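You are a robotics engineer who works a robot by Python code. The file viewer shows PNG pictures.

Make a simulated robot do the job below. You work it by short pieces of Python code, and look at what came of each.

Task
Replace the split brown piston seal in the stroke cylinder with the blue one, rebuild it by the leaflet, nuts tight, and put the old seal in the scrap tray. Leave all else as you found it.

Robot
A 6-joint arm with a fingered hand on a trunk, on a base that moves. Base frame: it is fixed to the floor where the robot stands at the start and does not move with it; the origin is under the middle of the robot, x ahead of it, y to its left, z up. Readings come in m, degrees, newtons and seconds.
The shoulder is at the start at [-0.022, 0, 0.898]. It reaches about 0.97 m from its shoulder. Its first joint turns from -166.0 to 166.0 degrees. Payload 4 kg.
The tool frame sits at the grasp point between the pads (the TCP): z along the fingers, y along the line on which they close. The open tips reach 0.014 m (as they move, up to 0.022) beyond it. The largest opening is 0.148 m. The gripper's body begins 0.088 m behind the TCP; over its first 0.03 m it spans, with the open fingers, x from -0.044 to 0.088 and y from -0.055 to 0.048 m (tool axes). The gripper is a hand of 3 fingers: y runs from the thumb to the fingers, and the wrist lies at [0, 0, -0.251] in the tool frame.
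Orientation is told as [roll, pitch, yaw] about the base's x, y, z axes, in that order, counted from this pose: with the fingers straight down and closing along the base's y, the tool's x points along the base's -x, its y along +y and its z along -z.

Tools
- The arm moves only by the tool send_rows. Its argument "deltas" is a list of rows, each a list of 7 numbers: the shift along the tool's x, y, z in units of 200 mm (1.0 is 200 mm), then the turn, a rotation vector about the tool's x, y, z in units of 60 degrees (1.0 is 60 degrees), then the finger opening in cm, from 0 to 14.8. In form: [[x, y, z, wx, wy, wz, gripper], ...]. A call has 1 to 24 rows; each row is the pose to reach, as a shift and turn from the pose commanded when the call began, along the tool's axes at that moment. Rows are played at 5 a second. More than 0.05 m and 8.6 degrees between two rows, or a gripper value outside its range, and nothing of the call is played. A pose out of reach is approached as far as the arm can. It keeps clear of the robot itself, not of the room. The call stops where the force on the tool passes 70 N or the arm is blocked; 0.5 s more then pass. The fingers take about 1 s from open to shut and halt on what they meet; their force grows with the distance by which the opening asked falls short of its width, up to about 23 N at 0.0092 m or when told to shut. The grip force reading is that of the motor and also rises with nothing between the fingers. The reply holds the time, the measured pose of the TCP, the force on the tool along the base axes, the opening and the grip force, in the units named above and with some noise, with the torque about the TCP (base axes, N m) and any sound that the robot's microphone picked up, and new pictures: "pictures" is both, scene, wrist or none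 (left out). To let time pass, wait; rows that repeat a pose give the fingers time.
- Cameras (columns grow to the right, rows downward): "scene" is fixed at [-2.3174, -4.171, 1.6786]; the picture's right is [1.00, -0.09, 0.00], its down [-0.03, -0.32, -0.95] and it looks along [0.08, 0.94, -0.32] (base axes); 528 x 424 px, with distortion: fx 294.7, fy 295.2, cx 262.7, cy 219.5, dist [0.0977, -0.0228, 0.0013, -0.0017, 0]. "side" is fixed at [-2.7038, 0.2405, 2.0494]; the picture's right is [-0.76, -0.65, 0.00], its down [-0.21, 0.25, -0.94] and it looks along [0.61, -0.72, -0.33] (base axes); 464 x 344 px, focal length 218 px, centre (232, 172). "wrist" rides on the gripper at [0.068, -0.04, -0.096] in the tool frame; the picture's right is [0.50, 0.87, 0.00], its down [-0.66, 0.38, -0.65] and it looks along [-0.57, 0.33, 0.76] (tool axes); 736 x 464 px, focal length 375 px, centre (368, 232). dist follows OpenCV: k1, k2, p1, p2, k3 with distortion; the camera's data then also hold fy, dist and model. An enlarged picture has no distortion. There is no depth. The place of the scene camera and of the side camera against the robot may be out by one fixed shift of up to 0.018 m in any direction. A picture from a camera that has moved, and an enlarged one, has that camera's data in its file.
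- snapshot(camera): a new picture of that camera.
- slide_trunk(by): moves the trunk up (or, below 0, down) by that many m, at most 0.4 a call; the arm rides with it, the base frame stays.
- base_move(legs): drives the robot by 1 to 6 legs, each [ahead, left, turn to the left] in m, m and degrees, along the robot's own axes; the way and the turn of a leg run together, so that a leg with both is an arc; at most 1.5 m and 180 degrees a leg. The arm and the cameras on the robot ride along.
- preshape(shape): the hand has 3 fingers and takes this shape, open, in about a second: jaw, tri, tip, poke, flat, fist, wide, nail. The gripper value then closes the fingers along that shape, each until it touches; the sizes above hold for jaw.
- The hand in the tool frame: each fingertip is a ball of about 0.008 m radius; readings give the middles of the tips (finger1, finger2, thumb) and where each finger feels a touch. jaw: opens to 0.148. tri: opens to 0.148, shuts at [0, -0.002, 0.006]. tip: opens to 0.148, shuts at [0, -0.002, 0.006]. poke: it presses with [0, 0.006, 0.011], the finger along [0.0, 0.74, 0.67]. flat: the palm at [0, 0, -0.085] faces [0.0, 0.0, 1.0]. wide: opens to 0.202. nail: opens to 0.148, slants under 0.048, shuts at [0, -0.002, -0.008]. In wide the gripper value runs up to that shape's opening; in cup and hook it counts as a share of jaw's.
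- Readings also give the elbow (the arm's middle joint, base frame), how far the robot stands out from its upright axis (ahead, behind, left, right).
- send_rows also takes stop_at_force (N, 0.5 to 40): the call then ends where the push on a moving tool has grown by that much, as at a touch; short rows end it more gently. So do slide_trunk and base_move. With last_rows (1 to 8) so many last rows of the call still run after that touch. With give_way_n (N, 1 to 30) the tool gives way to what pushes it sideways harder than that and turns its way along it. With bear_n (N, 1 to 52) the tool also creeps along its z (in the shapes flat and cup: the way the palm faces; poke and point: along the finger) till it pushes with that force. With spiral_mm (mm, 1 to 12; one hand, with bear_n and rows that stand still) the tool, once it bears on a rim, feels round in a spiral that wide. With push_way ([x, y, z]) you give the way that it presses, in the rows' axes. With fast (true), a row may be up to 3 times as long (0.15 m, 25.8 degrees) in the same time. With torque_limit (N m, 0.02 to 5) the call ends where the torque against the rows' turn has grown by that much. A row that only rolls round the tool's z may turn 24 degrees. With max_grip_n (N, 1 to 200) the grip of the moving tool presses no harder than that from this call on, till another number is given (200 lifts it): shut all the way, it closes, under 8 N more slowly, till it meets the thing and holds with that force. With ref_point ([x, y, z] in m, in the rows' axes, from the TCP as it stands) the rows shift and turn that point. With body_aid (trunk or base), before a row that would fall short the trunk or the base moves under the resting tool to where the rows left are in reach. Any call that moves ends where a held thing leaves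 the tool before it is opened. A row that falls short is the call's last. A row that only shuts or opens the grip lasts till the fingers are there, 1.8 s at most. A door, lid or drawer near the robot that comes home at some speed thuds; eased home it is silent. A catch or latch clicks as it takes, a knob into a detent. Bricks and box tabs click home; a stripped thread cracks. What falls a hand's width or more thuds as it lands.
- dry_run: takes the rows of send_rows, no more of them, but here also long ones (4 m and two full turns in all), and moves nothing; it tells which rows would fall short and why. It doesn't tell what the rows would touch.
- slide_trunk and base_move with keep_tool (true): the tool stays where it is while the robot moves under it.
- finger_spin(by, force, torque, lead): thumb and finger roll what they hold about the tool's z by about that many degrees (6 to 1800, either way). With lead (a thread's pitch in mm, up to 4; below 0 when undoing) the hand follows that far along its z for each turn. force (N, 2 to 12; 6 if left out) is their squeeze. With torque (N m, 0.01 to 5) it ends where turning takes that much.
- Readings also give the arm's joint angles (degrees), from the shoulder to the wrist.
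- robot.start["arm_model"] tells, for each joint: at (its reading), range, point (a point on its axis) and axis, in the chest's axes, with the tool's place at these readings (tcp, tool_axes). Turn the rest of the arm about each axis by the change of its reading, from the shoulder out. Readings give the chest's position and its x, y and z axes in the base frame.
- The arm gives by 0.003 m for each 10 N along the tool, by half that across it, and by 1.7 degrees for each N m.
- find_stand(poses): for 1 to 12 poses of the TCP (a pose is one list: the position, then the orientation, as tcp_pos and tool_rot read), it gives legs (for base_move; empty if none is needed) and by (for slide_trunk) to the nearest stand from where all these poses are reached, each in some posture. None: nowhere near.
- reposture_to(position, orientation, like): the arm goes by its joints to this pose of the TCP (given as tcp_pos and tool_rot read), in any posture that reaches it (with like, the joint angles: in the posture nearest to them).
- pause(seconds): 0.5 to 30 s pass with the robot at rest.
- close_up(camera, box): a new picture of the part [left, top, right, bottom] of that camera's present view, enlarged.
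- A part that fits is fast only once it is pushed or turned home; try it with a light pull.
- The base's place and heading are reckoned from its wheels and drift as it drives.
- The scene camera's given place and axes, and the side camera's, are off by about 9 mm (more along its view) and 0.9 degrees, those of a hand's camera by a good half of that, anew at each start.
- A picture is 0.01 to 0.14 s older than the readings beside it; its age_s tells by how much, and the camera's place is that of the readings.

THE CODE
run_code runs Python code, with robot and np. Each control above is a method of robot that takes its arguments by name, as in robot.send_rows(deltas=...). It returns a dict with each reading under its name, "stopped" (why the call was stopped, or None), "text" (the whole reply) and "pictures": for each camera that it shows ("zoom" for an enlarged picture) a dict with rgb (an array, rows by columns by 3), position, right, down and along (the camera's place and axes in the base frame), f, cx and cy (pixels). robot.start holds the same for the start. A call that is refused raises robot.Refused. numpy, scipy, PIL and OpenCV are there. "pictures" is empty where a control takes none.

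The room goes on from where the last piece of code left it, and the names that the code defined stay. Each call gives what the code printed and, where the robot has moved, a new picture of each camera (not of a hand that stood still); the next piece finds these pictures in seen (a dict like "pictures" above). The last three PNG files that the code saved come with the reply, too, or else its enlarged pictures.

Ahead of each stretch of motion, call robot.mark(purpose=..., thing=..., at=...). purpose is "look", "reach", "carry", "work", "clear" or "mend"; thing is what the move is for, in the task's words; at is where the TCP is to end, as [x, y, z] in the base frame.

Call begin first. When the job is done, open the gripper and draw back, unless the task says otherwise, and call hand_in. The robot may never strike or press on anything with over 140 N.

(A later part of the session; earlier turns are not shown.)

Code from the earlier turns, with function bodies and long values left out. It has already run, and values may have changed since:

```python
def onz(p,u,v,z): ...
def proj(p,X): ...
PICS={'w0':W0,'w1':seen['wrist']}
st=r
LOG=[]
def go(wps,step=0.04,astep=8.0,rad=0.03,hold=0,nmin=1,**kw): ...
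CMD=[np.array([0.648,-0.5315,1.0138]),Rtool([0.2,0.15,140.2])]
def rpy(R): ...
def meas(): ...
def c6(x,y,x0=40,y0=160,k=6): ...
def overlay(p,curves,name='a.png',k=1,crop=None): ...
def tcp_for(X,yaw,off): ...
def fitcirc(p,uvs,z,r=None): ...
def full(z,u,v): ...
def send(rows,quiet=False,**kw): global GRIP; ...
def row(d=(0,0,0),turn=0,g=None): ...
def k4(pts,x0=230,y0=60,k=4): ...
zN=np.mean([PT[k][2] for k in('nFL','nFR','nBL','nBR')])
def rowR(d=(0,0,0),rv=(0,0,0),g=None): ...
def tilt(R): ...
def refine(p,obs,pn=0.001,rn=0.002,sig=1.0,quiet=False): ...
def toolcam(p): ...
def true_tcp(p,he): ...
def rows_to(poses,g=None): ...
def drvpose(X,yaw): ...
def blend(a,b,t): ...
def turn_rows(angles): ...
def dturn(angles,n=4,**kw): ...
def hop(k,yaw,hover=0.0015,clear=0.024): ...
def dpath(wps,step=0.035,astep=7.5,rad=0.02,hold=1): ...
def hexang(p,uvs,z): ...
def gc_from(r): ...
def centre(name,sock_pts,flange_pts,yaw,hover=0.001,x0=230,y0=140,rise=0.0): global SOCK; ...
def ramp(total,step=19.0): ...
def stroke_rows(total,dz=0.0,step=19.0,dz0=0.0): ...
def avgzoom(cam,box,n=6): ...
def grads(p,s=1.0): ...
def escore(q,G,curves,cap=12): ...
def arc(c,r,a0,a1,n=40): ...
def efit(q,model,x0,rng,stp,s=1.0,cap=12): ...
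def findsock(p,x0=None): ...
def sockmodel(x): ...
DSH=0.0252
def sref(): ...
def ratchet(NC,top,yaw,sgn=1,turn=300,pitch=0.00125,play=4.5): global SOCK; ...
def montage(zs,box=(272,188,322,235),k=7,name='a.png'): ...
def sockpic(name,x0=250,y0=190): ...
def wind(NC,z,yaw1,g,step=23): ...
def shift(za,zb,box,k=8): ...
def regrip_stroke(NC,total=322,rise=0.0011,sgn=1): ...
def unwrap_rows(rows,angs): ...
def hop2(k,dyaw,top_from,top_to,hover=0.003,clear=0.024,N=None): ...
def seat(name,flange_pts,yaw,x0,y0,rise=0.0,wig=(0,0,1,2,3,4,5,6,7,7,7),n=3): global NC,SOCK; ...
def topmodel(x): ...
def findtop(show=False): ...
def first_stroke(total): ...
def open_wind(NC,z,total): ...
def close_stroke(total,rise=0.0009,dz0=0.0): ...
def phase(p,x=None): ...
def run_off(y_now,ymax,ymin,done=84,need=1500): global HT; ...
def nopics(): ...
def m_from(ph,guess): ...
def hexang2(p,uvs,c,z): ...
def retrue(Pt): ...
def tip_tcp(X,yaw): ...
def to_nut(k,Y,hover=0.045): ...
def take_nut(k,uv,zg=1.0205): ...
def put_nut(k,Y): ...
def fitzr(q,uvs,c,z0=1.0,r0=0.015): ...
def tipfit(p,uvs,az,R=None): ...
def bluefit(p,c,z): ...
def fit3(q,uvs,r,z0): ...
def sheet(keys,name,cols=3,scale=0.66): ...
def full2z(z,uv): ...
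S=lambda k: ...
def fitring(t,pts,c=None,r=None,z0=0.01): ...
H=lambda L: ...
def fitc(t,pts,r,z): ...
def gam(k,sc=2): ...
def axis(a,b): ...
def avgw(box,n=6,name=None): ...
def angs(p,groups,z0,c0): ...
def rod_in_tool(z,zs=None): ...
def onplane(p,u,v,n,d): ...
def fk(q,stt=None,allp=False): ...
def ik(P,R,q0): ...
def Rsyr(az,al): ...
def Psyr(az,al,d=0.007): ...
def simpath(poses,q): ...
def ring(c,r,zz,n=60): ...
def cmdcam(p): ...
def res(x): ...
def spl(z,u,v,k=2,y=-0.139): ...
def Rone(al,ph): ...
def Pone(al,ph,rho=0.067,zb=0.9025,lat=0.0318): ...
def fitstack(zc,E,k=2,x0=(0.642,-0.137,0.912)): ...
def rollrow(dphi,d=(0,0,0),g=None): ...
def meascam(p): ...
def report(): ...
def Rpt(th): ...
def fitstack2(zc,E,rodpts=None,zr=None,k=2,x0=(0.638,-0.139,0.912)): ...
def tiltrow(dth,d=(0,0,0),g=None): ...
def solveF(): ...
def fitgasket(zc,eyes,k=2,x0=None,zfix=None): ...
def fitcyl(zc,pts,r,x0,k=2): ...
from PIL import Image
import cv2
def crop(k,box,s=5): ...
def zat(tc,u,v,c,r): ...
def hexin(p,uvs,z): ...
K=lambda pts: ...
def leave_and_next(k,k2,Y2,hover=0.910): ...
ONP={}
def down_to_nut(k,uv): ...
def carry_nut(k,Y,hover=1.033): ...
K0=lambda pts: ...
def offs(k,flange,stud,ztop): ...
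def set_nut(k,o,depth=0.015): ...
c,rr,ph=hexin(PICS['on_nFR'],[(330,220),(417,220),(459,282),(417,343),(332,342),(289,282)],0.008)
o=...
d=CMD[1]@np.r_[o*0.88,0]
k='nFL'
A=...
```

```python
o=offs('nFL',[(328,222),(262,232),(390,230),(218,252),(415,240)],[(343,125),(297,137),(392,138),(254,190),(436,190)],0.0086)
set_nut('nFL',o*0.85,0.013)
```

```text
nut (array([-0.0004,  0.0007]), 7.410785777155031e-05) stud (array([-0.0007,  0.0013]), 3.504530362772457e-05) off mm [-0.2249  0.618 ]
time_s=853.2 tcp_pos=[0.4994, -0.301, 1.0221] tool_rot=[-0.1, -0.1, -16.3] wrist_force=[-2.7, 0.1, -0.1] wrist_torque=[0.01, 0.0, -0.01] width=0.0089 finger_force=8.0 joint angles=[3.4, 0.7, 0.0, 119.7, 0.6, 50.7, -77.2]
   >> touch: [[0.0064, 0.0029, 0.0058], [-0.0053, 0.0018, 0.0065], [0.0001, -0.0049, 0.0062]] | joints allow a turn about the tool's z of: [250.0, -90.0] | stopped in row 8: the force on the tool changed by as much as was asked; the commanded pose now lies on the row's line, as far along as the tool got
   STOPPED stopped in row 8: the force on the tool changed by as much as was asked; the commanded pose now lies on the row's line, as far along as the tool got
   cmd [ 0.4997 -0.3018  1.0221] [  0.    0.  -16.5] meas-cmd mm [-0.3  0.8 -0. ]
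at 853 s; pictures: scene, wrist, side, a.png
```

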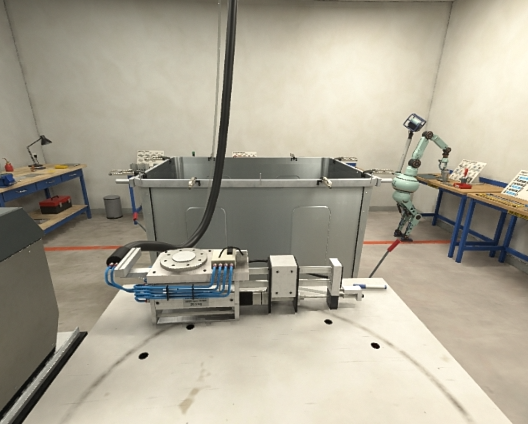

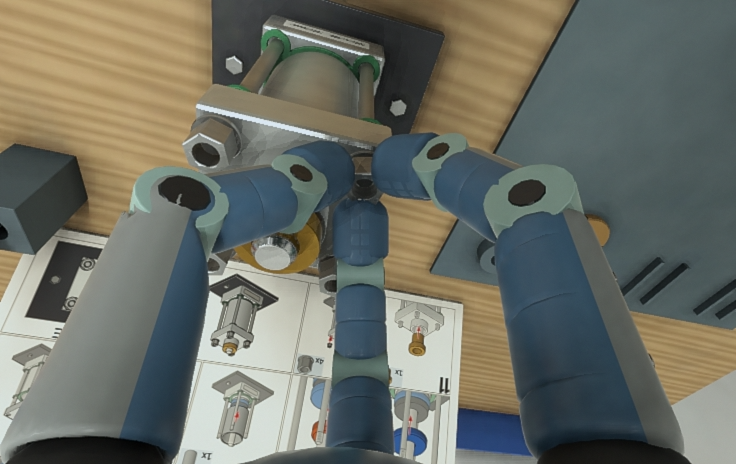

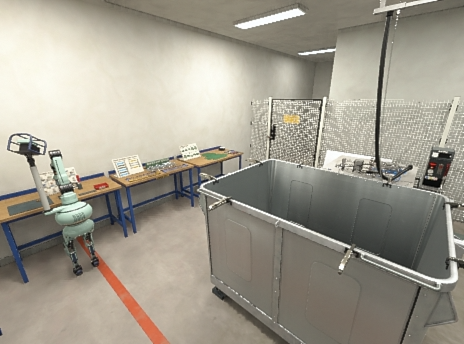

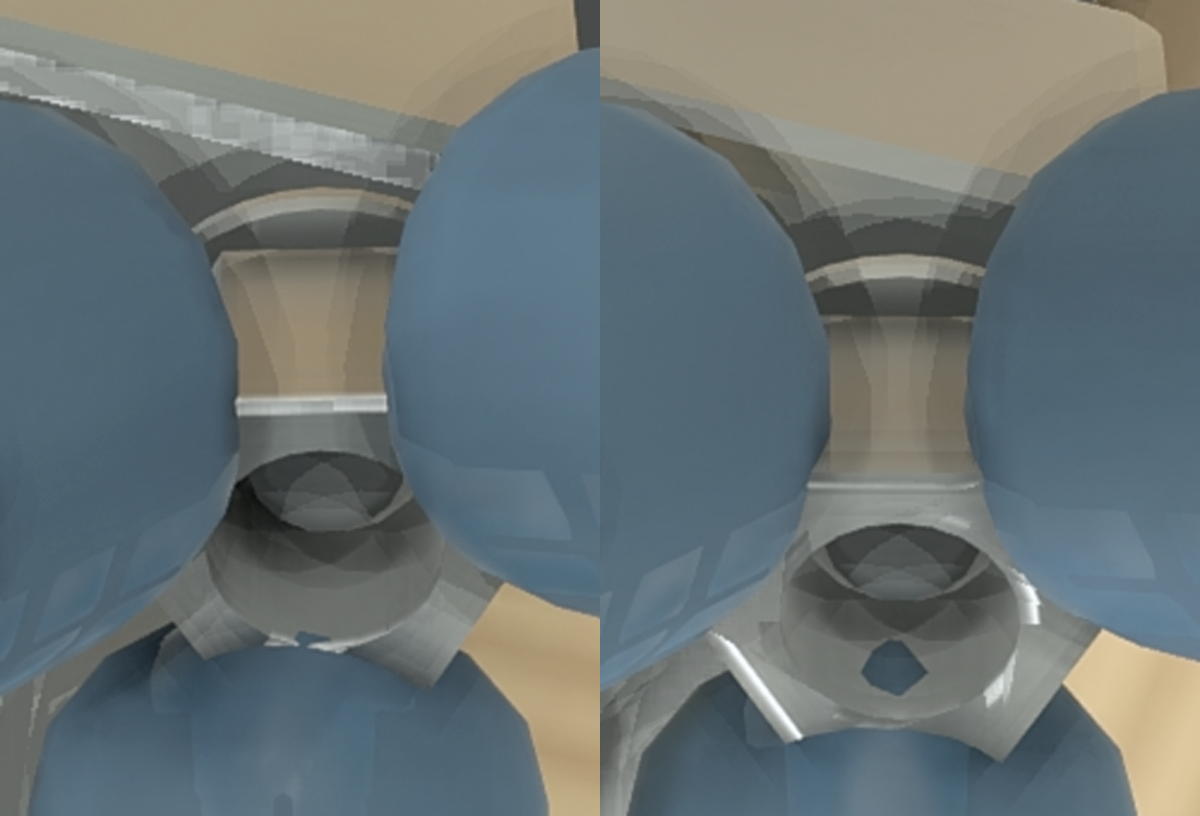

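```python
for i,l in enumerate(LOG):
    if l.get('time_s',1e9)<330 and l.get('width') is not None and l['tcp_pos'][2]>1.1 and l['tcp_pos'][2]<1.175 and i<110:
        print(i,l['time_s'],l['tcp_pos'],l['tool_rot'][2],l['wrist_force'],l['wrist_torque'],l['width'],l['finger_force'],(l['stopped'] or '')[:60])
A=np.hstack([PICS['lf1']['rgb'],PICS['lf2']['rgb']]); Image.fromarray(A).save('a.png')
a=avgw([150,230,470,431],5); Image.fromarray(a['rgb'][::-1,::-1]).save('b.png')
```

```text
, 0.0, 0.02] 0.0252 23.0 
10 28.8 [0.5519, -0.3576, 1.1564] -159.7 [-0.3, -1.0, 0.9] [-0.07, -0.03, 0.1] 0.0244 22.7 stopped in row 6: the torque grew by the amount asked; the c
11 30.9 [0.5516, -0.3576, 1.1564] -156.3 [0.4, -0.8, 3.2] [-0.11, -0.01, 0.02] 0.0243 23.0 
12 33.7 [0.5523, -0.356, 1.1514] -142.9 [0.5, -1.3, 2.2] [-0.18, 0.02, -0.24] 0.024 23.0 
13 35.1 [0.5532, -0.3557, 1.1508] -126.9 [0.4, -0.3, 5.4] [-0.05, -0.07, -0.18] 0.024 22.7 
14 37.2 [0.5538, -0.3529, 1.1492] -74.5 [0.5, 1.0, 0.5] [0.13, -0.08, -0.03] 0.0239 22.9 
15 40.5 [0.5542, -0.3045, 1.1594] -157.5 [-0.2, 0.2, -1.3] [0.01, 0.0, 0.01] 0.0236 23.0 
16 41.3 [0.5514, -0.3034, 1.1583] -157.5 [-0.1, -0.2, -0.6] [-0.03, 0.0, -0.02] 0.0236 23.4 
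17 44.2 [0.5504, -0.3032, 1.1488] -148.7 [-0.3, -0.1, 0.0] [-0.03, 0.01, -0.08] 0.0238 23.1 
18 45.4 [0.5503, -0.3027, 1.1491] -140.9 [0.2, 0.4, 0.2] [-0.17, 0.0, -0.24] 0.0236 22.8 
19 47.6 [0.5531, -0.3003, 1.149] -73.7 [0.7, 0.0, 1.8] [0.05, -0.09, -0.08] 0.0233 23.1 
20 51.1 [0.4982, -0.3025, 1.1603] -157.4 [0.1, 0.1, -0.1] [0.0, 0.0, 0.02] 0.0229 23.1 
21 52.2 [0.4989, -0.3028, 1.1605] -156.3 [0.0, 0.3, -1.2] [0.0, -0.01, 0.02] 0.0234 22.3 
22 52.4 [0.4989, -0.3029, 1.1605] -156.3 [0.4, 1.1, -0.6] [-0.01, -0.02, 0.0] 0.0234 22.7 
23 55.0 [0.4982, -0.3009, 1.15] -148.8 [-0.7, -0.5, 1.5] [-0.03, 0.03, -0.07] 0.0228 22.7 
24 57.9 [0.5003, -0.2994, 1.1484] -65.4 [0.3, -0.1, -0.8] [-0.01, -0.01, 0.02] 0.0225 22.8 
25 61.6 [0.4973, -0.3543, 1.1611] -156.6 [0.4, -0.2, -1.8] [0.02, 0.02, -0.02] 0.0227 23.0 
26 62.3 [0.497, -0.3561, 1.1582] -156.5 [-0.1, -0.3, -0.7] [0.02, 0.02, -0.01] 0.0227 23.0 
27 64.8 [0.4958, -0.3541, 1.1502] -148.5 [-1.2, -0.1, 3.3] [0.01, -0.01, -0.06] 0.0227 22.9 
28 67.6 [0.4977, -0.3508, 1.1508] -65.1 [1.4, -0.6, 1.1] [-0.01, -0.06, -0.03] 0.0227 22.8 
42 119.8 [0.5477, -0.3538, 1.1644] 124.9 [-0.1, -0.1, -1.2] [0.03, 0.04, 0.02] 0.025 22.7 
43 120.7 [0.5492, -0.3506, 1.1608] 124.9 [0.7, 0.3, -1.6] [0.0, 0.01, 0.03] 0.025 23.1 
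44 123.4 [0.5494, -0.3517, 1.1507] 133.0 [-0.2, 0.7, -0.4] [0.06, 0.02, -0.02] 0.0253 22.8 
45 127.2 [0.5504, -0.3522, 1.154] 63.1 [0.4, -0.9, -0.8] [0.02, -0.02, -0.03] 0.0249 22.7 
46 130.9 [0.5476, -0.3527, 1.1646] 118.6 [-0.7, 0.6, -1.3] [0.0, -0.05, -0.02] 0.0249 23.4 
47 131.5 [0.5501, -0.3533, 1.1604] 118.6 [0.4, -0.3, -1.6] [0.02, 0.03, 0.0] 0.0249 22.8 
48 132.6 [0.5495, -0.3518, 1.1531] 118.6 [0.7, -0.9, -0.1] [0.04, -0.04, 0.0] 0.0249 23.1 
49 136.6 [0.5494, -0.353, 1.1539] 62.7 [0.1, -0.6, -2.5] [-0.02, -0.06, 0.01] 0.0252 23.2 
50 140.5 [0.549, -0.3526, 1.1643] 118.5 [-1.3, 0.2, -0.5] [0.0, -0.01, -0.01] 0.0252 22.9 
51 141.7 [0.5493, -0.3537, 1.1618] 118.6 [0.3, 0.4, -1.4] [-0.04, 0.05, 0.02] 0.0252 23.4 stopped in row 3: the force on the tool changed by as much a
52 144.1 [0.5497, -0.3523, 1.1516] 121.5 [0.1, -0.2, 0.1] [-0.02, -0.04, 0.01] 0.0253 23.1 
53 147.9 [0.5489, -0.3517, 1.1517] 62.4 [-0.6, -0.6, 0.2] [0.01, -0.01, -0.01] 0.0254 23.2 
54 148.9 [0.5489, -0.3518, 1.1517] 62.4 [0.1, 0.1, 0.4] [-0.01, 0.02, 0.02] 0.041 0.2 
55 152.5 [0.5477, -0.3516, 1.1536] 100.4 [0.6, 0.0, -0.7] [0.0, -0.02, -0.01] 0.0409 0.1 
56 153.7 [0.548, -0.3525, 1.1514] 100.6 [-0.9, -1.6, 0.8] [0.0, 0.0, 0.0] 0.0282 23.1 
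57 157.3 [0.549, -0.352, 1.1541] 62.7 [0.6, -0.1, -0.2] [-0.01, -0.02, 0.0] 0.0288 22.9 
58 158.6 [0.549, -0.352, 1.1543] 62.5 [0.2, -0.1, 0.3] [0.0, -0.01, 0.0] 0.0375 0.1 
59 161.9 [0.5494, -0.3521, 1.1541] 100.3 [-0.8, -0.1, -0.5] [-0.01, -0.01, 0.0] 0.0365 0.0 
60 163.1 [0.5493, -0.3537, 1.1539] 100.6 [0.4, 0.4, 0.5] [-0.03, -0.01, -0.06] 0.0266 22.5 
61 167.0 [0.548, -0.3543, 1.1556] 62.6 [-0.1, -0.5, 0.3] [0.02, -0.01, 0.01] 0.0272 15.5 
62 168.1 [0.5482, -0.3531, 1.155] 62.5 [0.0, 0.2, 0.6] [-0.01, 0.0, 0.0] 0.0366 0.1 
63 171.5 [0.5483, -0.3529, 1.1556] 100.1 [-0.6, 0.3, -0.4] [0.0, 0.02, 0.0] 0.0361 0.1 
64 172.5 [0.5485, -0.352, 1.1552] 100.5 [0.4, -0.5, -0.2] [0.03, 0.03, 0.02] 0.026 22.9 
65 176.2 [0.5484, -0.3517, 1.1557] 62.8 [-0.3, -1.1, -0.2] [0.0, 0.01, -0.03] 0.026 22.9 
66 180.3 [0.5518, -0.299, 1.1629] 152.2 [0.5, 0.1, -1.2] [0.04, 0.0, -0.01] 0.0265 23.4 
67 181.0 [0.5514, -0.2986, 1.16] 150.8 [-0.7, 0.5, 0.1] [-0.02, 0.01, -0.02] 0.0264 22.8 
68 183.6 [0.5512, -0.2984, 1.1559] 158.0 [-0.8, 0.0, -0.5] [0.06, 0.04, 0.0] 0.0265 22.9 
69 185.1 [0.5507, -0.2991, 1.1473] 158.0 [0.5, -1.1, 3.7] [0.0, 0.02, 0.02] 0.0265 22.8 
70 188.3 [0.5515, -0.3023, 1.1496] 72.2 [-0.3, 0.1, 0.0] [0.0, -0.02, -0.04] 0.0263 23.2 
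71 189.4 [0.5509, -0.3027, 1.148] 72.0 [0.3, -0.1, 0.2] [-0.02, -0.02, -0.03] 0.0378 0.1 
72 193.0 [0.5499, -0.3013, 1.1516] 104.0 [-0.5, 0.3, 0.2] [0.0, -0.01, 0.01] 0.0377 0.0 
73 194.0 [0.5494, -0.3011, 1.1507] 104.0 [0.6, -1.1, 0.5] [-0.06, -0.03, -0.08] 0.0286 22.7 
74 197.6 [0.5515, -0.3017, 1.1523] 72.0 [-0.1, -0.2, 0.0] [-0.02, 0.1, 0.02] 0.0291 23.1 
75 198.9 [0.5514, -0.3016, 1.1526] 71.9 [0.0, -0.3, 0.4] [-0.01, 0.0, -0.01] 0.0375 0.1 
76 202.6 [0.5505, -0.3012, 1.1518] 103.9 [-0.5, 0.4, -0.4] [0.01, -0.02, 0.04] 0.0384 0.0 
77 203.6 [0.5508, -0.3022, 1.1515] 103.9 [-0.4, -0.5, 0.7] [-0.02, 0.0, 0.03] 0.0257 23.0 
78 207.2 [0.551, -0.299, 1.1538] 72.1 [-0.6, 0.7, -0.3] [-0.01, -0.02, 0.01] 0.0258 22.7 
79 208.2 [0.551, -0.2989, 1.1541] 71.9 [0.1, -0.8, 0.2] [-0.02, 0.0, 0.05] 0.0386 0.0 
80 211.8 [0.5514, -0.2991, 1.1542] 103.9 [0.0, -0.1, 0.5] [-0.01, 0.04, 0.01] 0.0388 0.1 
81 213.0 [0.5513, -0.2992, 1.1535] 103.9 [-0.8, 1.0, -0.4] [-0.01, 0.06, 0.01] 0.0301 22.9 
82 216.6 [0.5498, -0.3012, 1.1527] 72.1 [0.2, -0.6, 0.7] [0.04, 0.02, -0.02] 0.0301 23.1 
83 217.5 [0.5497, -0.3012, 1.1529] 72.0 [-0.5, 0.0, 0.1] [-0.01, -0.01, -0.02] 0.0367 0.1 
84 221.1 [0.5509, -0.3017, 1.1536] 103.9 [0.1, -0.2, -0.4] [-0.03, 0.0, -0.04] 0.038 0.1 
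85 222.2 [0.5508, -0.3016, 1.1531] 104.2 [-0.4, -0.2, 0.0] [0.05, 0.03, -0.01] 0.0283 22.5 
86 225.8 [0.5501, -0.3016, 1.1552] 72.0 [-0.4, -0.4, -0.2] [-0.01, 0.0, -0.01] 0.0283 23.0 
87 227.1 [0.55, -0.3016, 1.1556] 71.9 [-0.1, -0.3, -0.1] [0.0, -0.01, -0.03] 0.0374 0.0 
88 230.8 [0.5505, -0.3015, 1.1553] 103.6 [0.3, 0.1, 0.1] [0.03, -0.01, 0.01] 0.0387 0.1 
89 231.9 [0.5502, -0.3015, 1.1548] 103.9 [-1.1, 0.0, 0.6] [0.01, 0.04, 0.04] 0.03 23.1 
90 234.7 [0.4988, -0.2988, 1.1629] 140.3 [-0.3, 0.7, -1.2] [0.01, -0.01, -0.02] 0.0299 22.7 
91 235.4 [0.4989, -0.2989, 1.1625] 140.3 [-0.1, -0.4, -1.1] [0.01, 0.04, 0.0] 0.0299 23.0 
92 238.5 [0.4989, -0.2979, 1.1498] 147.4 [0.0, -0.5, 1.9] [0.0, 0.01, 0.0] 0.03 22.9 
93 242.0 [0.4979, -0.3005, 1.15] 72.9 [0.0, -1.0, -0.1] [-0.07, -0.09, 0.01] 0.03 23.2 
94 243.2 [0.4978, -0.3003, 1.1503] 72.9 [-0.1, 0.2, -0.3] [0.01, 0.0, -0.01] 0.0373 0.0 
95 246.8 [0.4976, -0.2996, 1.1499] 100.9 [0.4, 0.7, 0.4] [0.01, -0.03, -0.01] 0.0382 0.1 
96 247.7 [0.4968, -0.2996, 1.1495] 101.1 [-0.2, -1.4, -0.2] [-0.01, 0.02, 0.02] 0.0245 22.7 
97 251.5 [0.4979, -0.2988, 1.1529] 73.0 [1.0, 0.5, -0.5] [0.01, 0.0, 0.01] 0.0249 23.1 
98 252.4 [0.4979, -0.2988, 1.1529] 72.8 [0.2, -0.4, 0.8] [0.01, -0.04, 0.0] 0.0387 0.1 
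99 256.0 [0.4983, -0.2989, 1.1527] 101.0 [-0.3, -0.1, -0.5] [0.02, 0.02, 0.04] 0.0389 0.1 
100 257.1 [0.4982, -0.2997, 1.1531] 101.0 [0.1, 0.1, -0.3] [-0.02, -0.03, 0.03] 0.0302 23.4 
101 260.9 [0.4983, -0.2999, 1.1527] 73.2 [0.6, -0.3, -1.8] [0.0, 0.01, -0.01] 0.0295 23.3 
102 262.2 [0.4982, -0.2999, 1.1529] 72.9 [0.1, 0.5, 0.1] [0.0, 0.0, 0.0] 0.0376 0.0 
103 265.8 [0.498, -0.2999, 1.1527] 100.9 [0.1, 0.6, -0.1] [0.01, 0.0, 0.04] 0.0376 0.1 
104 266.9 [0.4983, -0.3001, 1.1523] 101.2 [-1.2, -1.0, -0.4] [0.04, -0.02, 0.0] 0.0255 19.8 
105 270.8 [0.4983, -0.2993, 1.1538] 73.2 [0.2, -0.6, 0.3] [-0.03, 0.02, -0.02] 0.0255 22.6 
106 271.7 [0.497, -0.3007, 1.1544] 72.9 [-0.2, 1.0, 0.2] [-0.01, 0.01, 0.0] 0.0383 0.0 
107 275.4 [0.4969, -0.2987, 1.1535] 100.7 [0.3, -0.1, -0.4] [0.0, -0.01, 0.01] 0.0383 0.0 
108 276.4 [0.497, -0.2989, 1.1532] 101.0 [-0.6, -0.7, -0.4] [-0.01, -0.01, 0.03] 0.0276 23.1 
109 278.4 [0.4973, -0.2982, 1.1539] -114.6 [0.8, 0.3, -0.6] [-0.04, 0.03, 0.01] 0.0276 23.0
at 853 s; pictures: a.png, b.png
```

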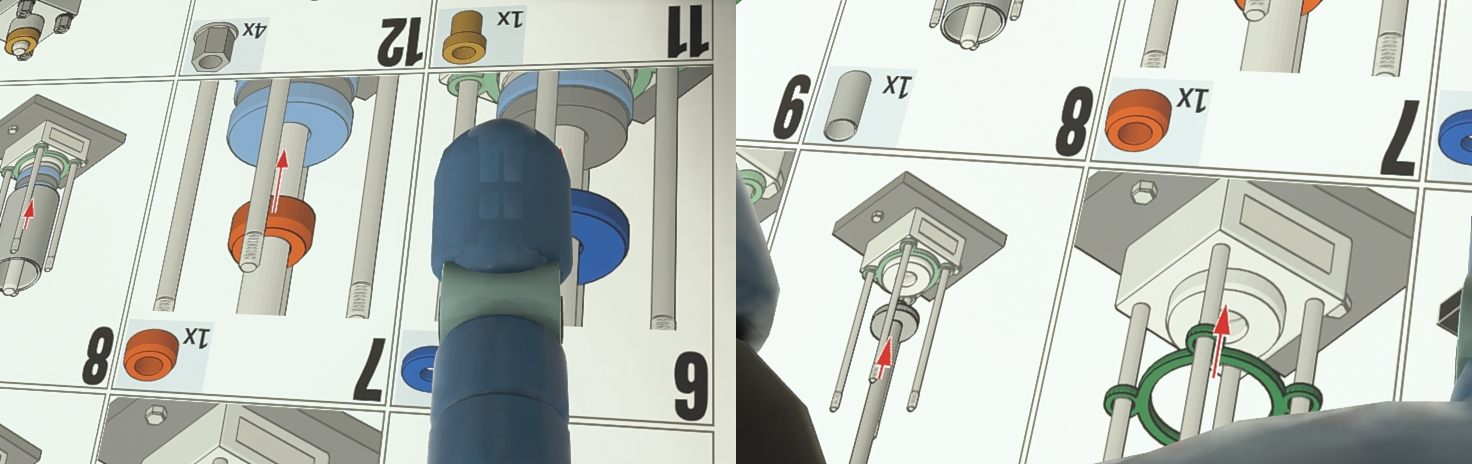

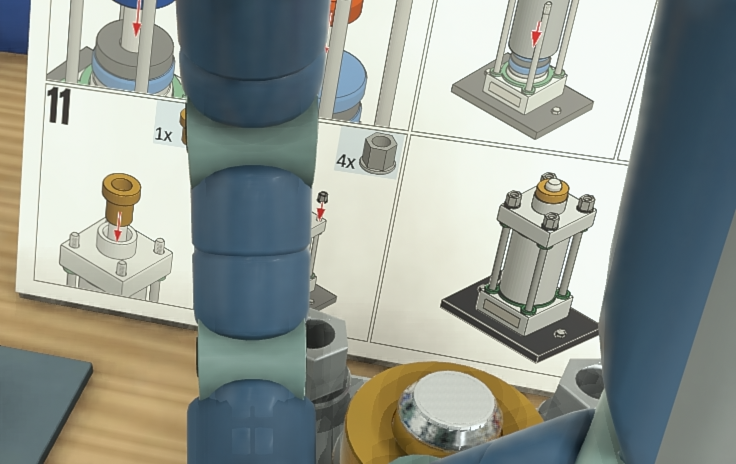

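```python
leave_and_next('nFL',None,None)
Y0=24.0
T=tip_tcp([0.6483,-0.5293,1.085],Y0); P=CMD[0].copy()
robot.mark(purpose='reach',thing='nut driver',at=[T[0],T[1],1.016])
r=go([(P+[0,0,0.045],None,2.4),([0.56,-0.39,1.095],5,4.5),(T+[-0.01,0.012,0.012],Y0,5.0),(T,Y0,5.0)],step=0.035,rad=0.03,hold=1,max_grip_n=200)
a=avgw([270,60,470,186],3,'d0'); Image.fromarray(a['rgb']).save('a.png')
```

```text
open [0.4989, -0.3007, 1.0231] [-0.1, -0.2, -16.3] [-0.3, 0.0, 0.4] 0.0226 None
time_s=856.9 tcp_pos=[0.6482, -0.5282, 1.0858] tool_rot=[0.2, -0.1, 23.8] wrist_force=[0.0, -0.5, 0.0] wrist_torque=[0.03, 0.0, 0.0] width=0.0492 finger_force=0.0 joint angles=[26.7, 28.0, 0.0, 67.6, 4.2, 76.6, -141.1]
   >> joints allow a turn about the tool's z of: [310.0, -30.0]
   cmd [ 0.6476 -0.5288  1.085 ] [ 0.  0. 24.] meas-cmd mm [0.6 0.6 0.8]
at 857 s; pictures: scene, wrist, side, b.png, a.png
```

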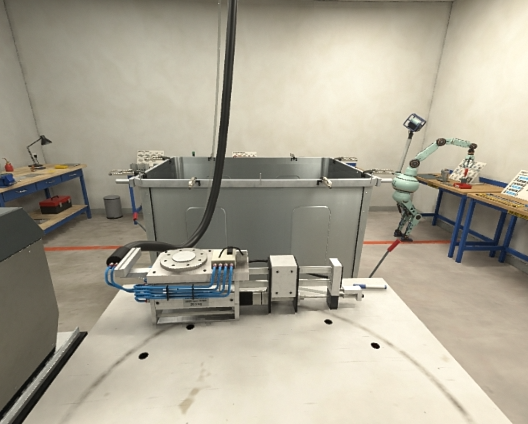

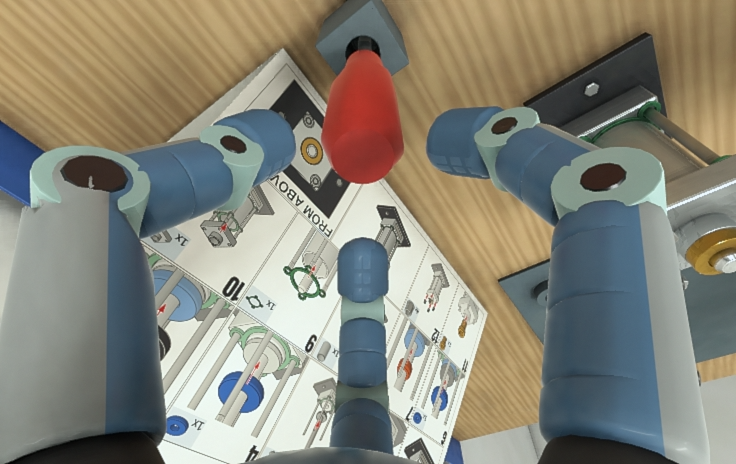

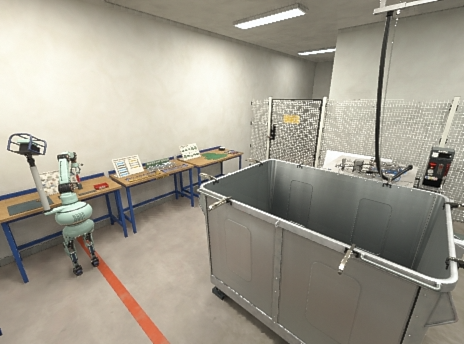

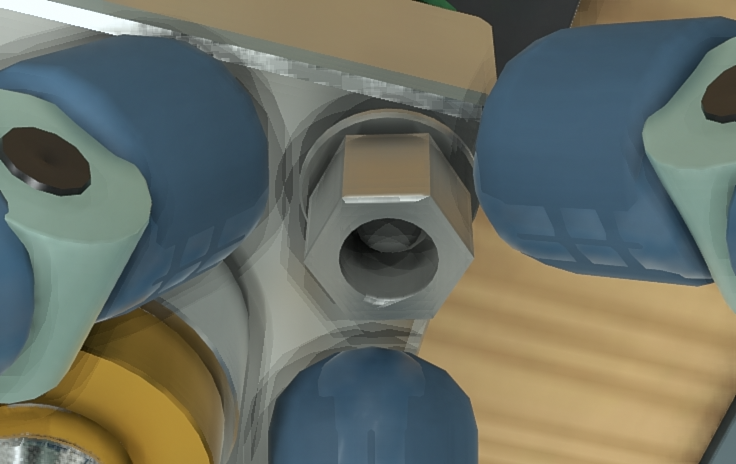

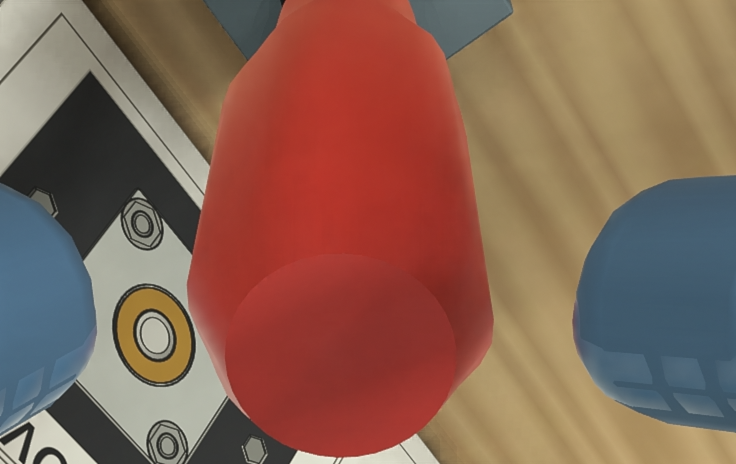

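```python
c,rr,ph=hexin(PICS['on_nFL'],[(342,196),(430,197),(474,257),(433,318),(347,317),(303,257)],0.0105); print('nFL on stud',c,rr,ph); ONP['nFL']=(c,ph)
p=PICS['d0']; tc=toolcam(p); zt=st['tcp_pos'][2]-1.0554
print('top',fitcirc(tc,[(225,355),(456,355),(340,253),(341,457),(260,283),(422,283),(262,430),(420,430)],zt))
for dz in (0.006,0.008,0.010):
    L=onz(tc,188,283,zt+dz); R_=onz(tc,493,322,zt+dz); print(dz,L,R_,(L+R_)/2,np.linalg.norm(L-R_)/2,np.degrees(np.arctan2(*(R_-L)[1::-1])))
print(DSH)
sheet(['c4','d4','e4','f4','g4','d6','c7','e7','c8'],'a.png')
for k in ['c4','d4','e4','f4','g4','d6','c7','e7','c8']: print(k,PICS[k]['tcp'][0],rpy(PICS[k]['tcp'][1]),PICS[k].get('box'))
```

```text
nFL on stud [0.0007 0.0002 0.0105] 0.00749 -0.2
top (array([-0.0002, -0.0007,  0.0119]), 0.00010688562053481378)
0.006 [-0.0031 -0.0174  0.0364] [0.0088 0.0127 0.0364] [ 0.0029 -0.0023  0.0364] 0.016195935869146482 68.28320194975313
0.008 [-0.0042 -0.0171  0.0384] [0.008  0.0134 0.0384] [ 0.0019 -0.0018  0.0384] 0.016440643109496122 68.28320194975315
0.01 [-0.0052 -0.0168  0.0404] [0.0072 0.0142 0.0404] [ 0.001  -0.0013  0.0404] 0.01668535034984576 68.28320194975313
0.0252
c4 [ 0.5199 -0.3273  0.9944] [  0.    0.  -91.5] [184, 0, 552, 232]
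d4 [ 0.6509 -0.5292  1.0985] [ -0.1  -0.2 139.8] [233, 20, 493, 183]
e4 [ 0.6509 -0.5292  1.0985] [ -0.1  -0.2 139.8] [120, 130, 300, 244]
f4 [ 0.6509 -0.5292  1.0985] [ -0.1  -0.2 139.8] [310, 160, 530, 299]
g4 [ 0.6509 -0.5292  1.0985] [ -0.1  -0.2 139.8] [500, 90, 736, 239]
d6 [ 0.648  -0.5315  1.0138] [  0.2    0.15 140.2 ] [300, 0, 420, 140]
c7 [ 0.5323 -0.0667  0.8965] [  0.    0.  -91.5] None
e7 [ 0.5482 -0.3534  1.195 ] [  0.   0. 140.] [265, 10, 425, 140]
c8 [ 0.5232 -0.3259  1.066 ] [  0.    0.  -91.5] None
at 857 s; pictures: a.png
```

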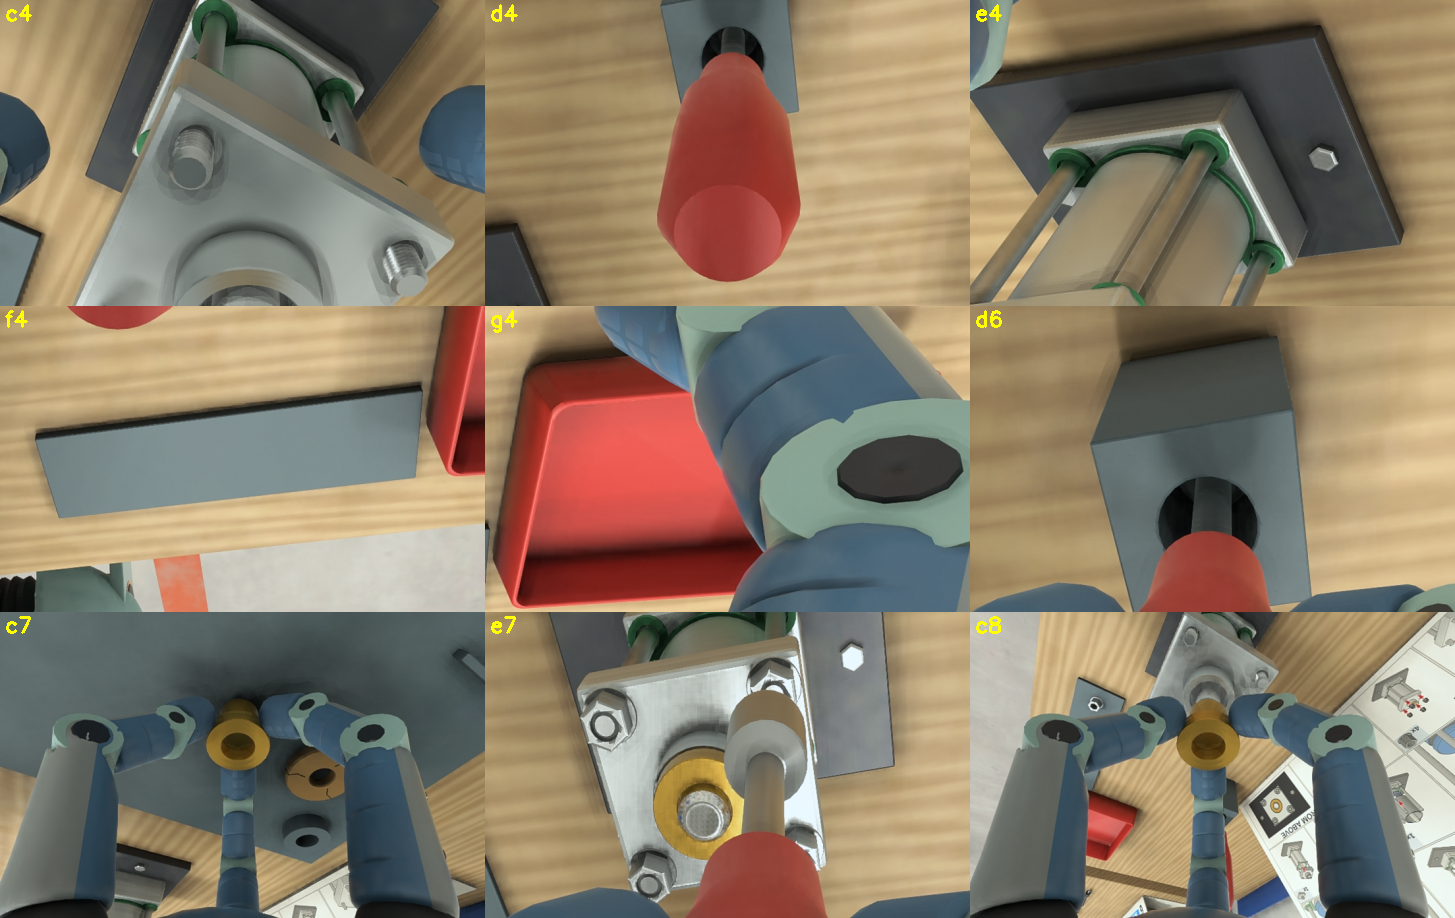

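```python
P=CMD[0].copy(); T=np.r_[(P+CMD[1]@np.array([0.0002,-0.0003,0]))[:2],1.0155]
r=go([(T,Y0,4.6)],step=0.03,hold=1)
r=send([row(g=1.0)],max_grip_n=200)
PICK=(CMD[0].copy(),CMD[1].copy(),meas())
robot.mark(purpose='carry',thing='nut driver',at=[0.4969,-0.2997,1.172])
r=send([row([0,0,dz]) for dz in (0.008,0.025,0.05,0.08,0.11,0.14,0.16)],quiet=True); print(r['wrist_force'],r['stopped'])
X=np.array([*S('nFL')[:2],zN+0.005+0.009])
rows=dpath([(np.array([0.63,-0.50,1.045]),32),(np.array([0.50,-0.36,1.052]),58),(X+[0,-0.004,0.022],66),(X,67)],step=0.035,rad=0.025,hold=2)
print(len(rows))
```

```text
time_s=858.0 tcp_pos=[0.6469, -0.528, 1.0165] tool_rot=[0.1, -0.1, 23.8] wrist_force=[-0.2, -0.4, -0.2] wrist_torque=[0.02, 0.03, -0.01] width=0.0468 finger_force=0.1 joint angles=[26.2, 30.4, 0.0, 75.2, 4.4, 66.6, -141.3]
   >> joints allow a turn about the tool's z of: [310.0, -30.0]
   cmd [ 0.6476 -0.5292  1.0155] [ 0.  0. 24.] meas-cmd mm [-0.7  1.2  1. ]
time_s=859.0 tcp_pos=[0.647, -0.5282, 1.0162] tool_rot=[0.1, -0.1, 23.8] wrist_force=[-0.7, 0.5, -0.2] wrist_torque=[0.0, 0.01, 0.03] width=0.0241 finger_force=22.3 joint angles=[26.3, 30.4, 0.0, 75.2, 4.4, 66.6, -141.3]
   >> mean force: [-0.03, -0.01, 0.16] | touch: [[0.014, 0.0077, 0.0059], [-0.013, 0.0092, 0.005], [-0.0008, -0.0144, 0.0057]] | joints allow a turn about the tool's z of: [310.0, -30.0]
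   cmd [ 0.6476 -0.5292  1.0155] [ 0.  0. 24.] meas-cmd mm [-0.6  1.   0.7]
[-0.9, 1.1, -1.7] None
12
at 861 s; pictures: scene, wrist, side
```

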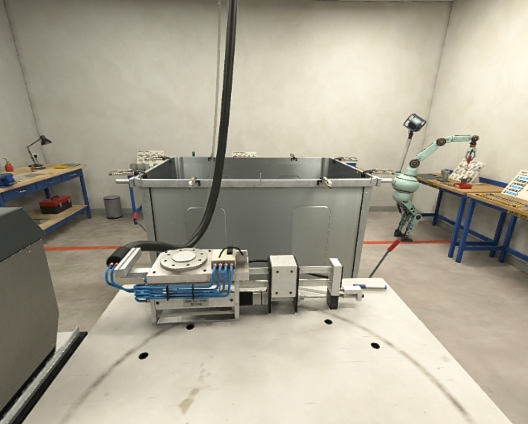

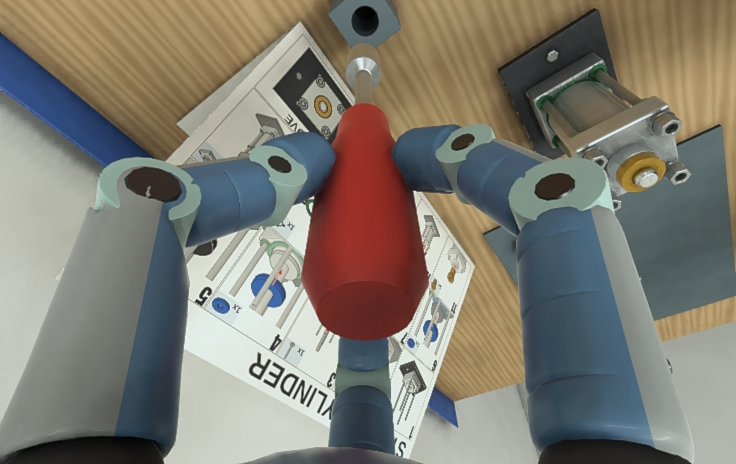

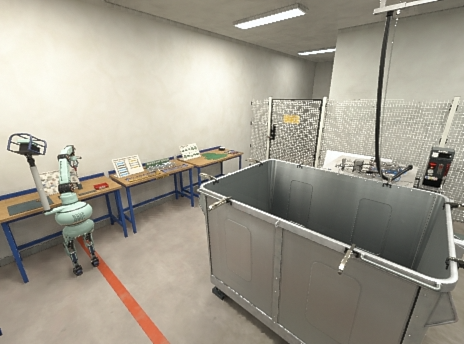

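```python
x,sc=findtop(); print('top',x,sc)
SZ=0.1547
p=avgw([294,0,418,78],8,'s1'); p2=avgw([330,30,398,90],8,'s2')
for q in (p,p2):
    x,sc=findsock(q); print(x,sc,phase(q,x))
overlay(toolcam(p2),sockmodel(x),'a.png')
Image.fromarray(p2['rgb']).save('b.png')
a=avgw([285,255,440,353],6); Image.fromarray(a['rgb']).save('c.png')
```

```text
top [-0.0014  0.0019 -0.0401] 0.800590011910456
[-0.0025 -0.0008] 0.6219953136796643 (4.6, 11)
[-0.0025 -0.0008] 0.572592068028542 (4.5, 10)
at 861 s; pictures: a.png, b.png, c.png
```

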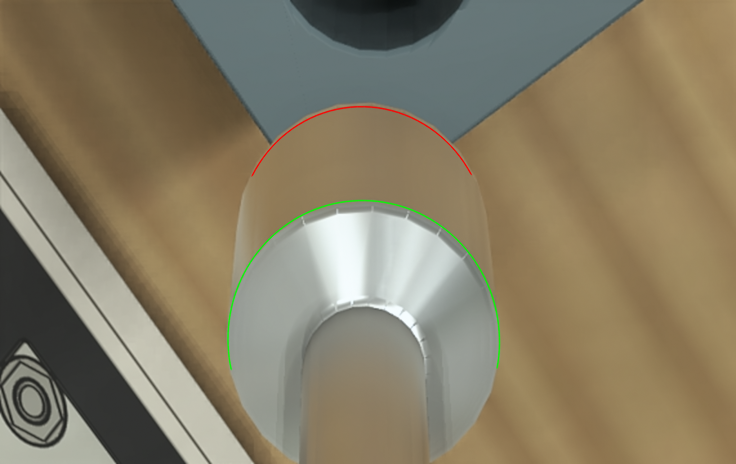

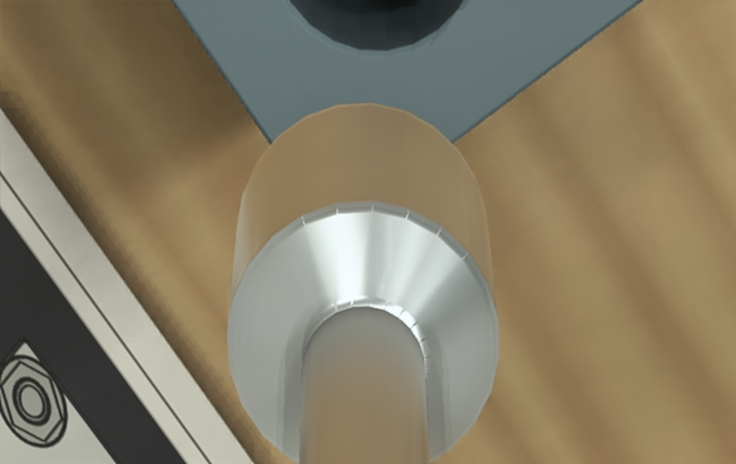

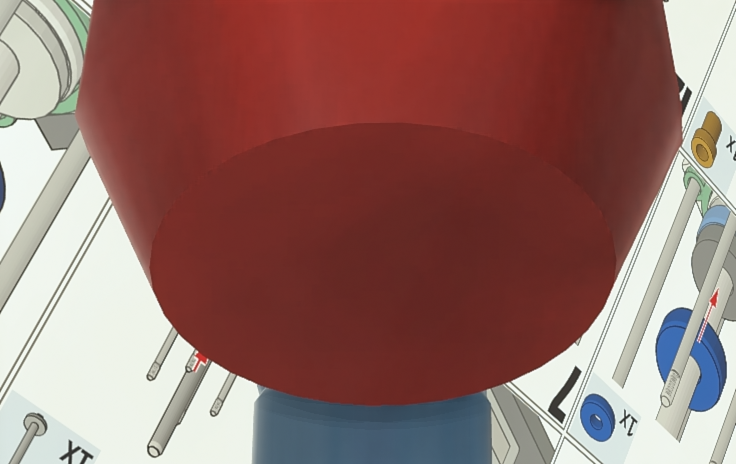

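```python
SZ=0.1545; SOCK=np.array([-0.0025,-0.0008,SZ]); GC=np.array([-0.0014,0.0012,0.006]); HEXT=19.0
PH={'nBL':12.8,'nBR':43.7,'nFR':13.1,'nFL':43.9}
X=np.array([0.4978,-0.3003,zN+0.005+0.006])
rows=dpath([(np.array([0.62,-0.49,1.048]),32),(np.array([0.51,-0.35,1.055]),56),(X+[0,-0.003,0.022],62),(X,62.9)],step=0.035,rad=0.025,hold=2)
robot.mark(purpose='carry',thing='nut driver',at=[float(v) for v in drvpose(X,62.9)[0]])
r=send(rows)
p=avgw([294,0,418,78],6,'s3'); Image.fromarray(p['rgb']).save('a.png')
p=avgw([336,22,392,72],6,'s4'); Image.fromarray(p['rgb']).save('b.png')
```

```text
time_s=863.3 tcp_pos=[0.4969, -0.2989, 1.175] tool_rot=[0.6, 0.4, 62.7] wrist_force=[1.0, -0.5, -1.0] wrist_torque=[0.0, 0.02, 0.02] width=0.0239 finger_force=23.4 joint angles=[3.5, -7.1, 0.0, 102.4, 0.5, 76.6, -156.2]
   >> mean force: [0.13, 0.11, -1.59] | touch: [[0.0127, 0.0078, 0.0054], [-0.0125, 0.0076, 0.0058], [0.0, -0.014, 0.0053]] | joints allow a turn about the tool's z of: [320.0, -10.0]
   cmd [ 0.4983 -0.3021  1.1734] [ 0.77  0.42 62.9 ] meas-cmd mm [-1.4  3.2  1.6]
at 863 s; pictures: scene, wrist, side, a.png, b.png
```

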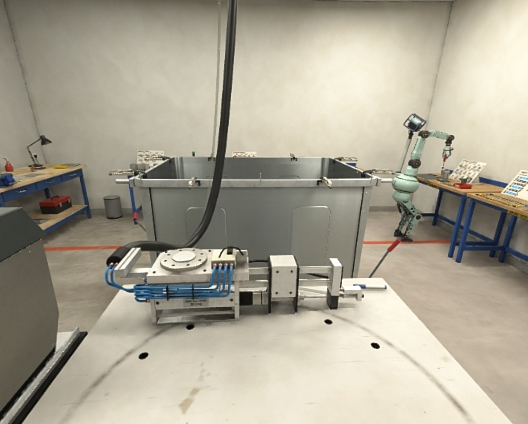

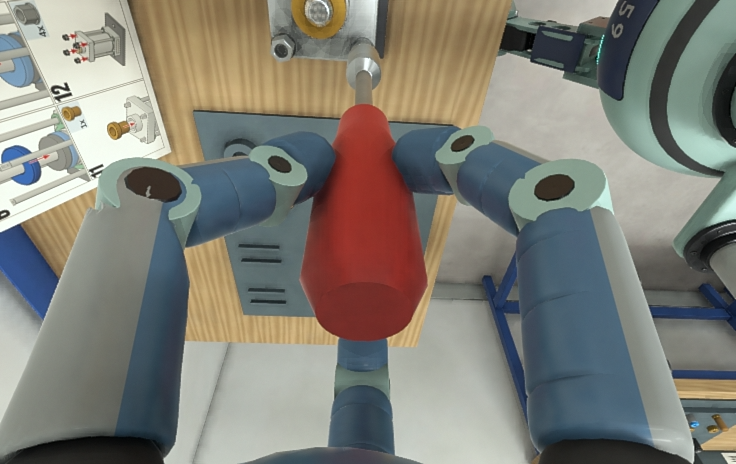

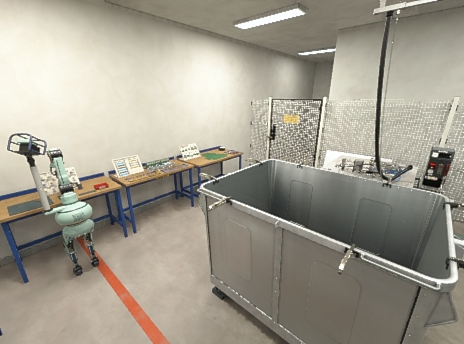

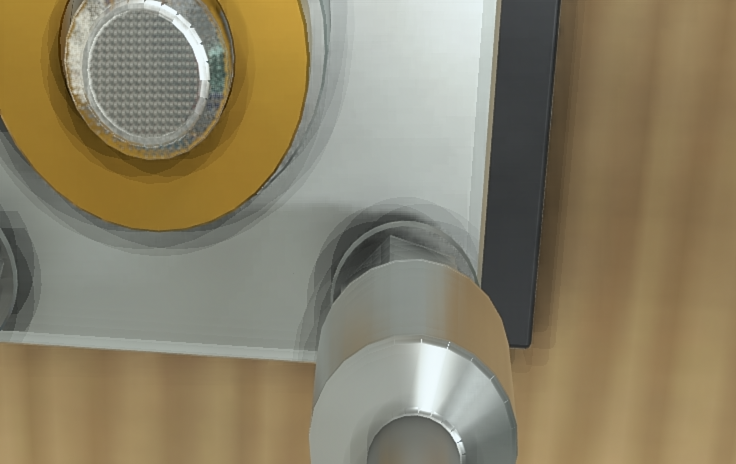

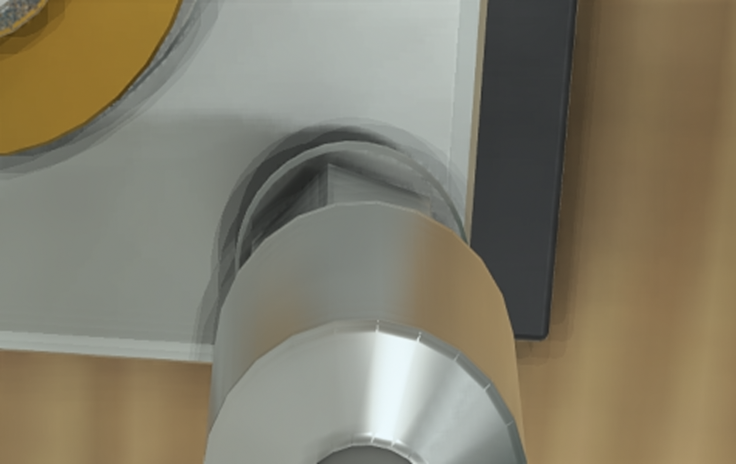

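```python
def sockoff(name,pts,zf=1.0019,corner=None,show=True):
    global SOCK
    p=PICS[name]; x,sc=findsock(p); SOCK=np.r_[x,SZ]; ph=phase(p,x)
    Pm,Rm=meas(); mc=meascam(p); f=fitcirc(mc,pts,zf,0.0085); fr=fitcirc(mc,pts,zf); Sb=Pm+Rm@SOCK
    off=f[0]-Sb[:2]; print('SOCK',SOCK.round(5),round(sc,2),'phase',ph,'| flange',f,'free r',fr[0][2].round(5),'| socket',Sb,'| move mm',(off*1000).round(2))
    if corner:
        for cpt in corner:
            Xc=onz(mc,*cpt,zf+0.0012); a=np.degrees(np.arctan2(*(Xc[:2]-f[0])[::-1])); print('corner r',np.linalg.norm(Xc[:2]-f[0]).round(4),'base phase',round(a%60,1))
        print('socket base phase',round((rpy(Rm)[2]-HEXT)%60,1))
    if show:
        tc=toolcam(p); cs=[Pm+c@Rm.T for c in sockmodel(x)]+[ring(f[0],0.0085,zf)]; overlay(mc,cs,'a.png')
    return off
off=sockoff('s4',[(352,141),(300,152),(265,180),(241,225),(235,260),(405,153),(440,182),(463,222)],corner=[(329,163),(432,199),(249,232)])
```

```text
SOCK [-0.0024 -0.0006  0.1545] 0.51 phase (5.3, 12) | flange (array([ 0.4974, -0.2983]), 8.222862357864895e-05) free r 0.00852 | socket [ 0.4966 -0.2973  1.0205] | move mm [ 0.84 -1.02]
corner r 0.0075 base phase 44.7
corner r 0.0075 base phase 43.3
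corner r 0.0079 base phase 41.6
socket base phase 43.7
at 863 s; pictures: a.png
```

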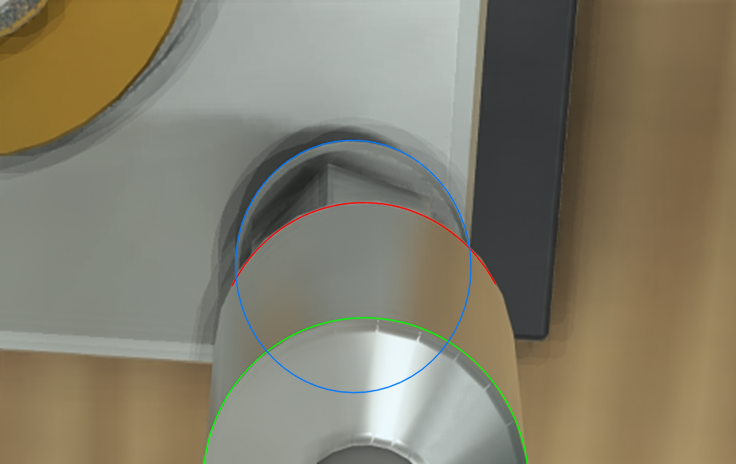

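```python
robot.mark(purpose='work',thing='front left nut',at=[0.4985,-0.3005,1.158])
d=np.r_[off,0]
r=send([row(d*0.8+[0,0,-0.003]),row(d+[0,0,-0.0055]),row(d+[0,0,-0.0055])])
p=avgw([336,22,392,72],6,'s4'); Image.fromarray(p['rgb']).save('b.png')
def autoflange(name,c0,zf=1.0019):
    """fit the flange's outer arc near the guess c0 (base xy)"""
    p=PICS[name]; mc=meascam(p); g=cv2.GaussianBlur(p['rgb'].astype(np.float32).mean(2),(0,0),1.2)
    v=mc['position'][:2]-c0; a0=np.arctan2(v[1],v[0]); A=a0+np.radians(np.linspace(-55,55,45)); best=None
    from scipy.ndimage import map_coordinates as mcd
    def sc(c):
        U=np.stack([np.cos(A),np.sin(A),0*A],1); o=[]
        for rr in (0.0083,0.0087):
            uv=proj(mc,np.r_[c,zf]+rr*U); o.append(mcd(g,uv[:,::-1].T,order=1))
        return np.mean(np.clip(o[0]-o[1],-25,25))
    for dx in np.arange(-0.002,0.00201,0.0001):
        for dy in np.arange(-0.002,0.00201,0.0001):
            s_=sc(c0+[dx,dy])
            if best is None or s_>best[0]: best=(s_,c0+[dx,dy])
    c=best[1]; pts=proj(mc,np.r_[c,zf]+0.0085*np.stack([np.cos(A),np.sin(A),0*A],1))[::6]
    return [tuple(q) for q in pts],best
pts,b_=autoflange('s4',np.array([0.4974,-0.2983])); print(b_)
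off=sockoff('s4',pts)
```

```text
time_s=864.0 tcp_pos=[0.4982, -0.3018, 1.1686] tool_rot=[0.6, 0.4, 62.7] wrist_force=[-0.5, 0.1, -1.0] wrist_torque=[-0.01, 0.03, 0.01] width=0.0239 finger_force=23.2 joint angles=[3.9, -6.8, 0.0, 103.1, 0.6, 75.6, -156.5]
   >> touch: [[0.013, 0.0078, 0.0049], [-0.0132, 0.0081, 0.0047], [0.0001, -0.0138, 0.0047]] | joints allow a turn about the tool's z of: [330.0, -10.0]
   cmd [ 0.4992 -0.3031  1.1679] [ 0.77  0.42 62.9 ] meas-cmd mm [-1.   1.3  0.7]
(np.float32(16.548286), array([ 0.4986, -0.299 ]))
SOCK [-0.0024 -0.0006  0.1545] 0.54 phase (5.5, 12) | flange (array([ 0.4986, -0.299 ]), 2.587462905011273e-07) free r 0.0085 | socket [ 0.4979 -0.3002  1.0141] | move mm [0.71 1.2 ]
at 864 s; pictures: scene, wrist, side, b.png, a.png
```

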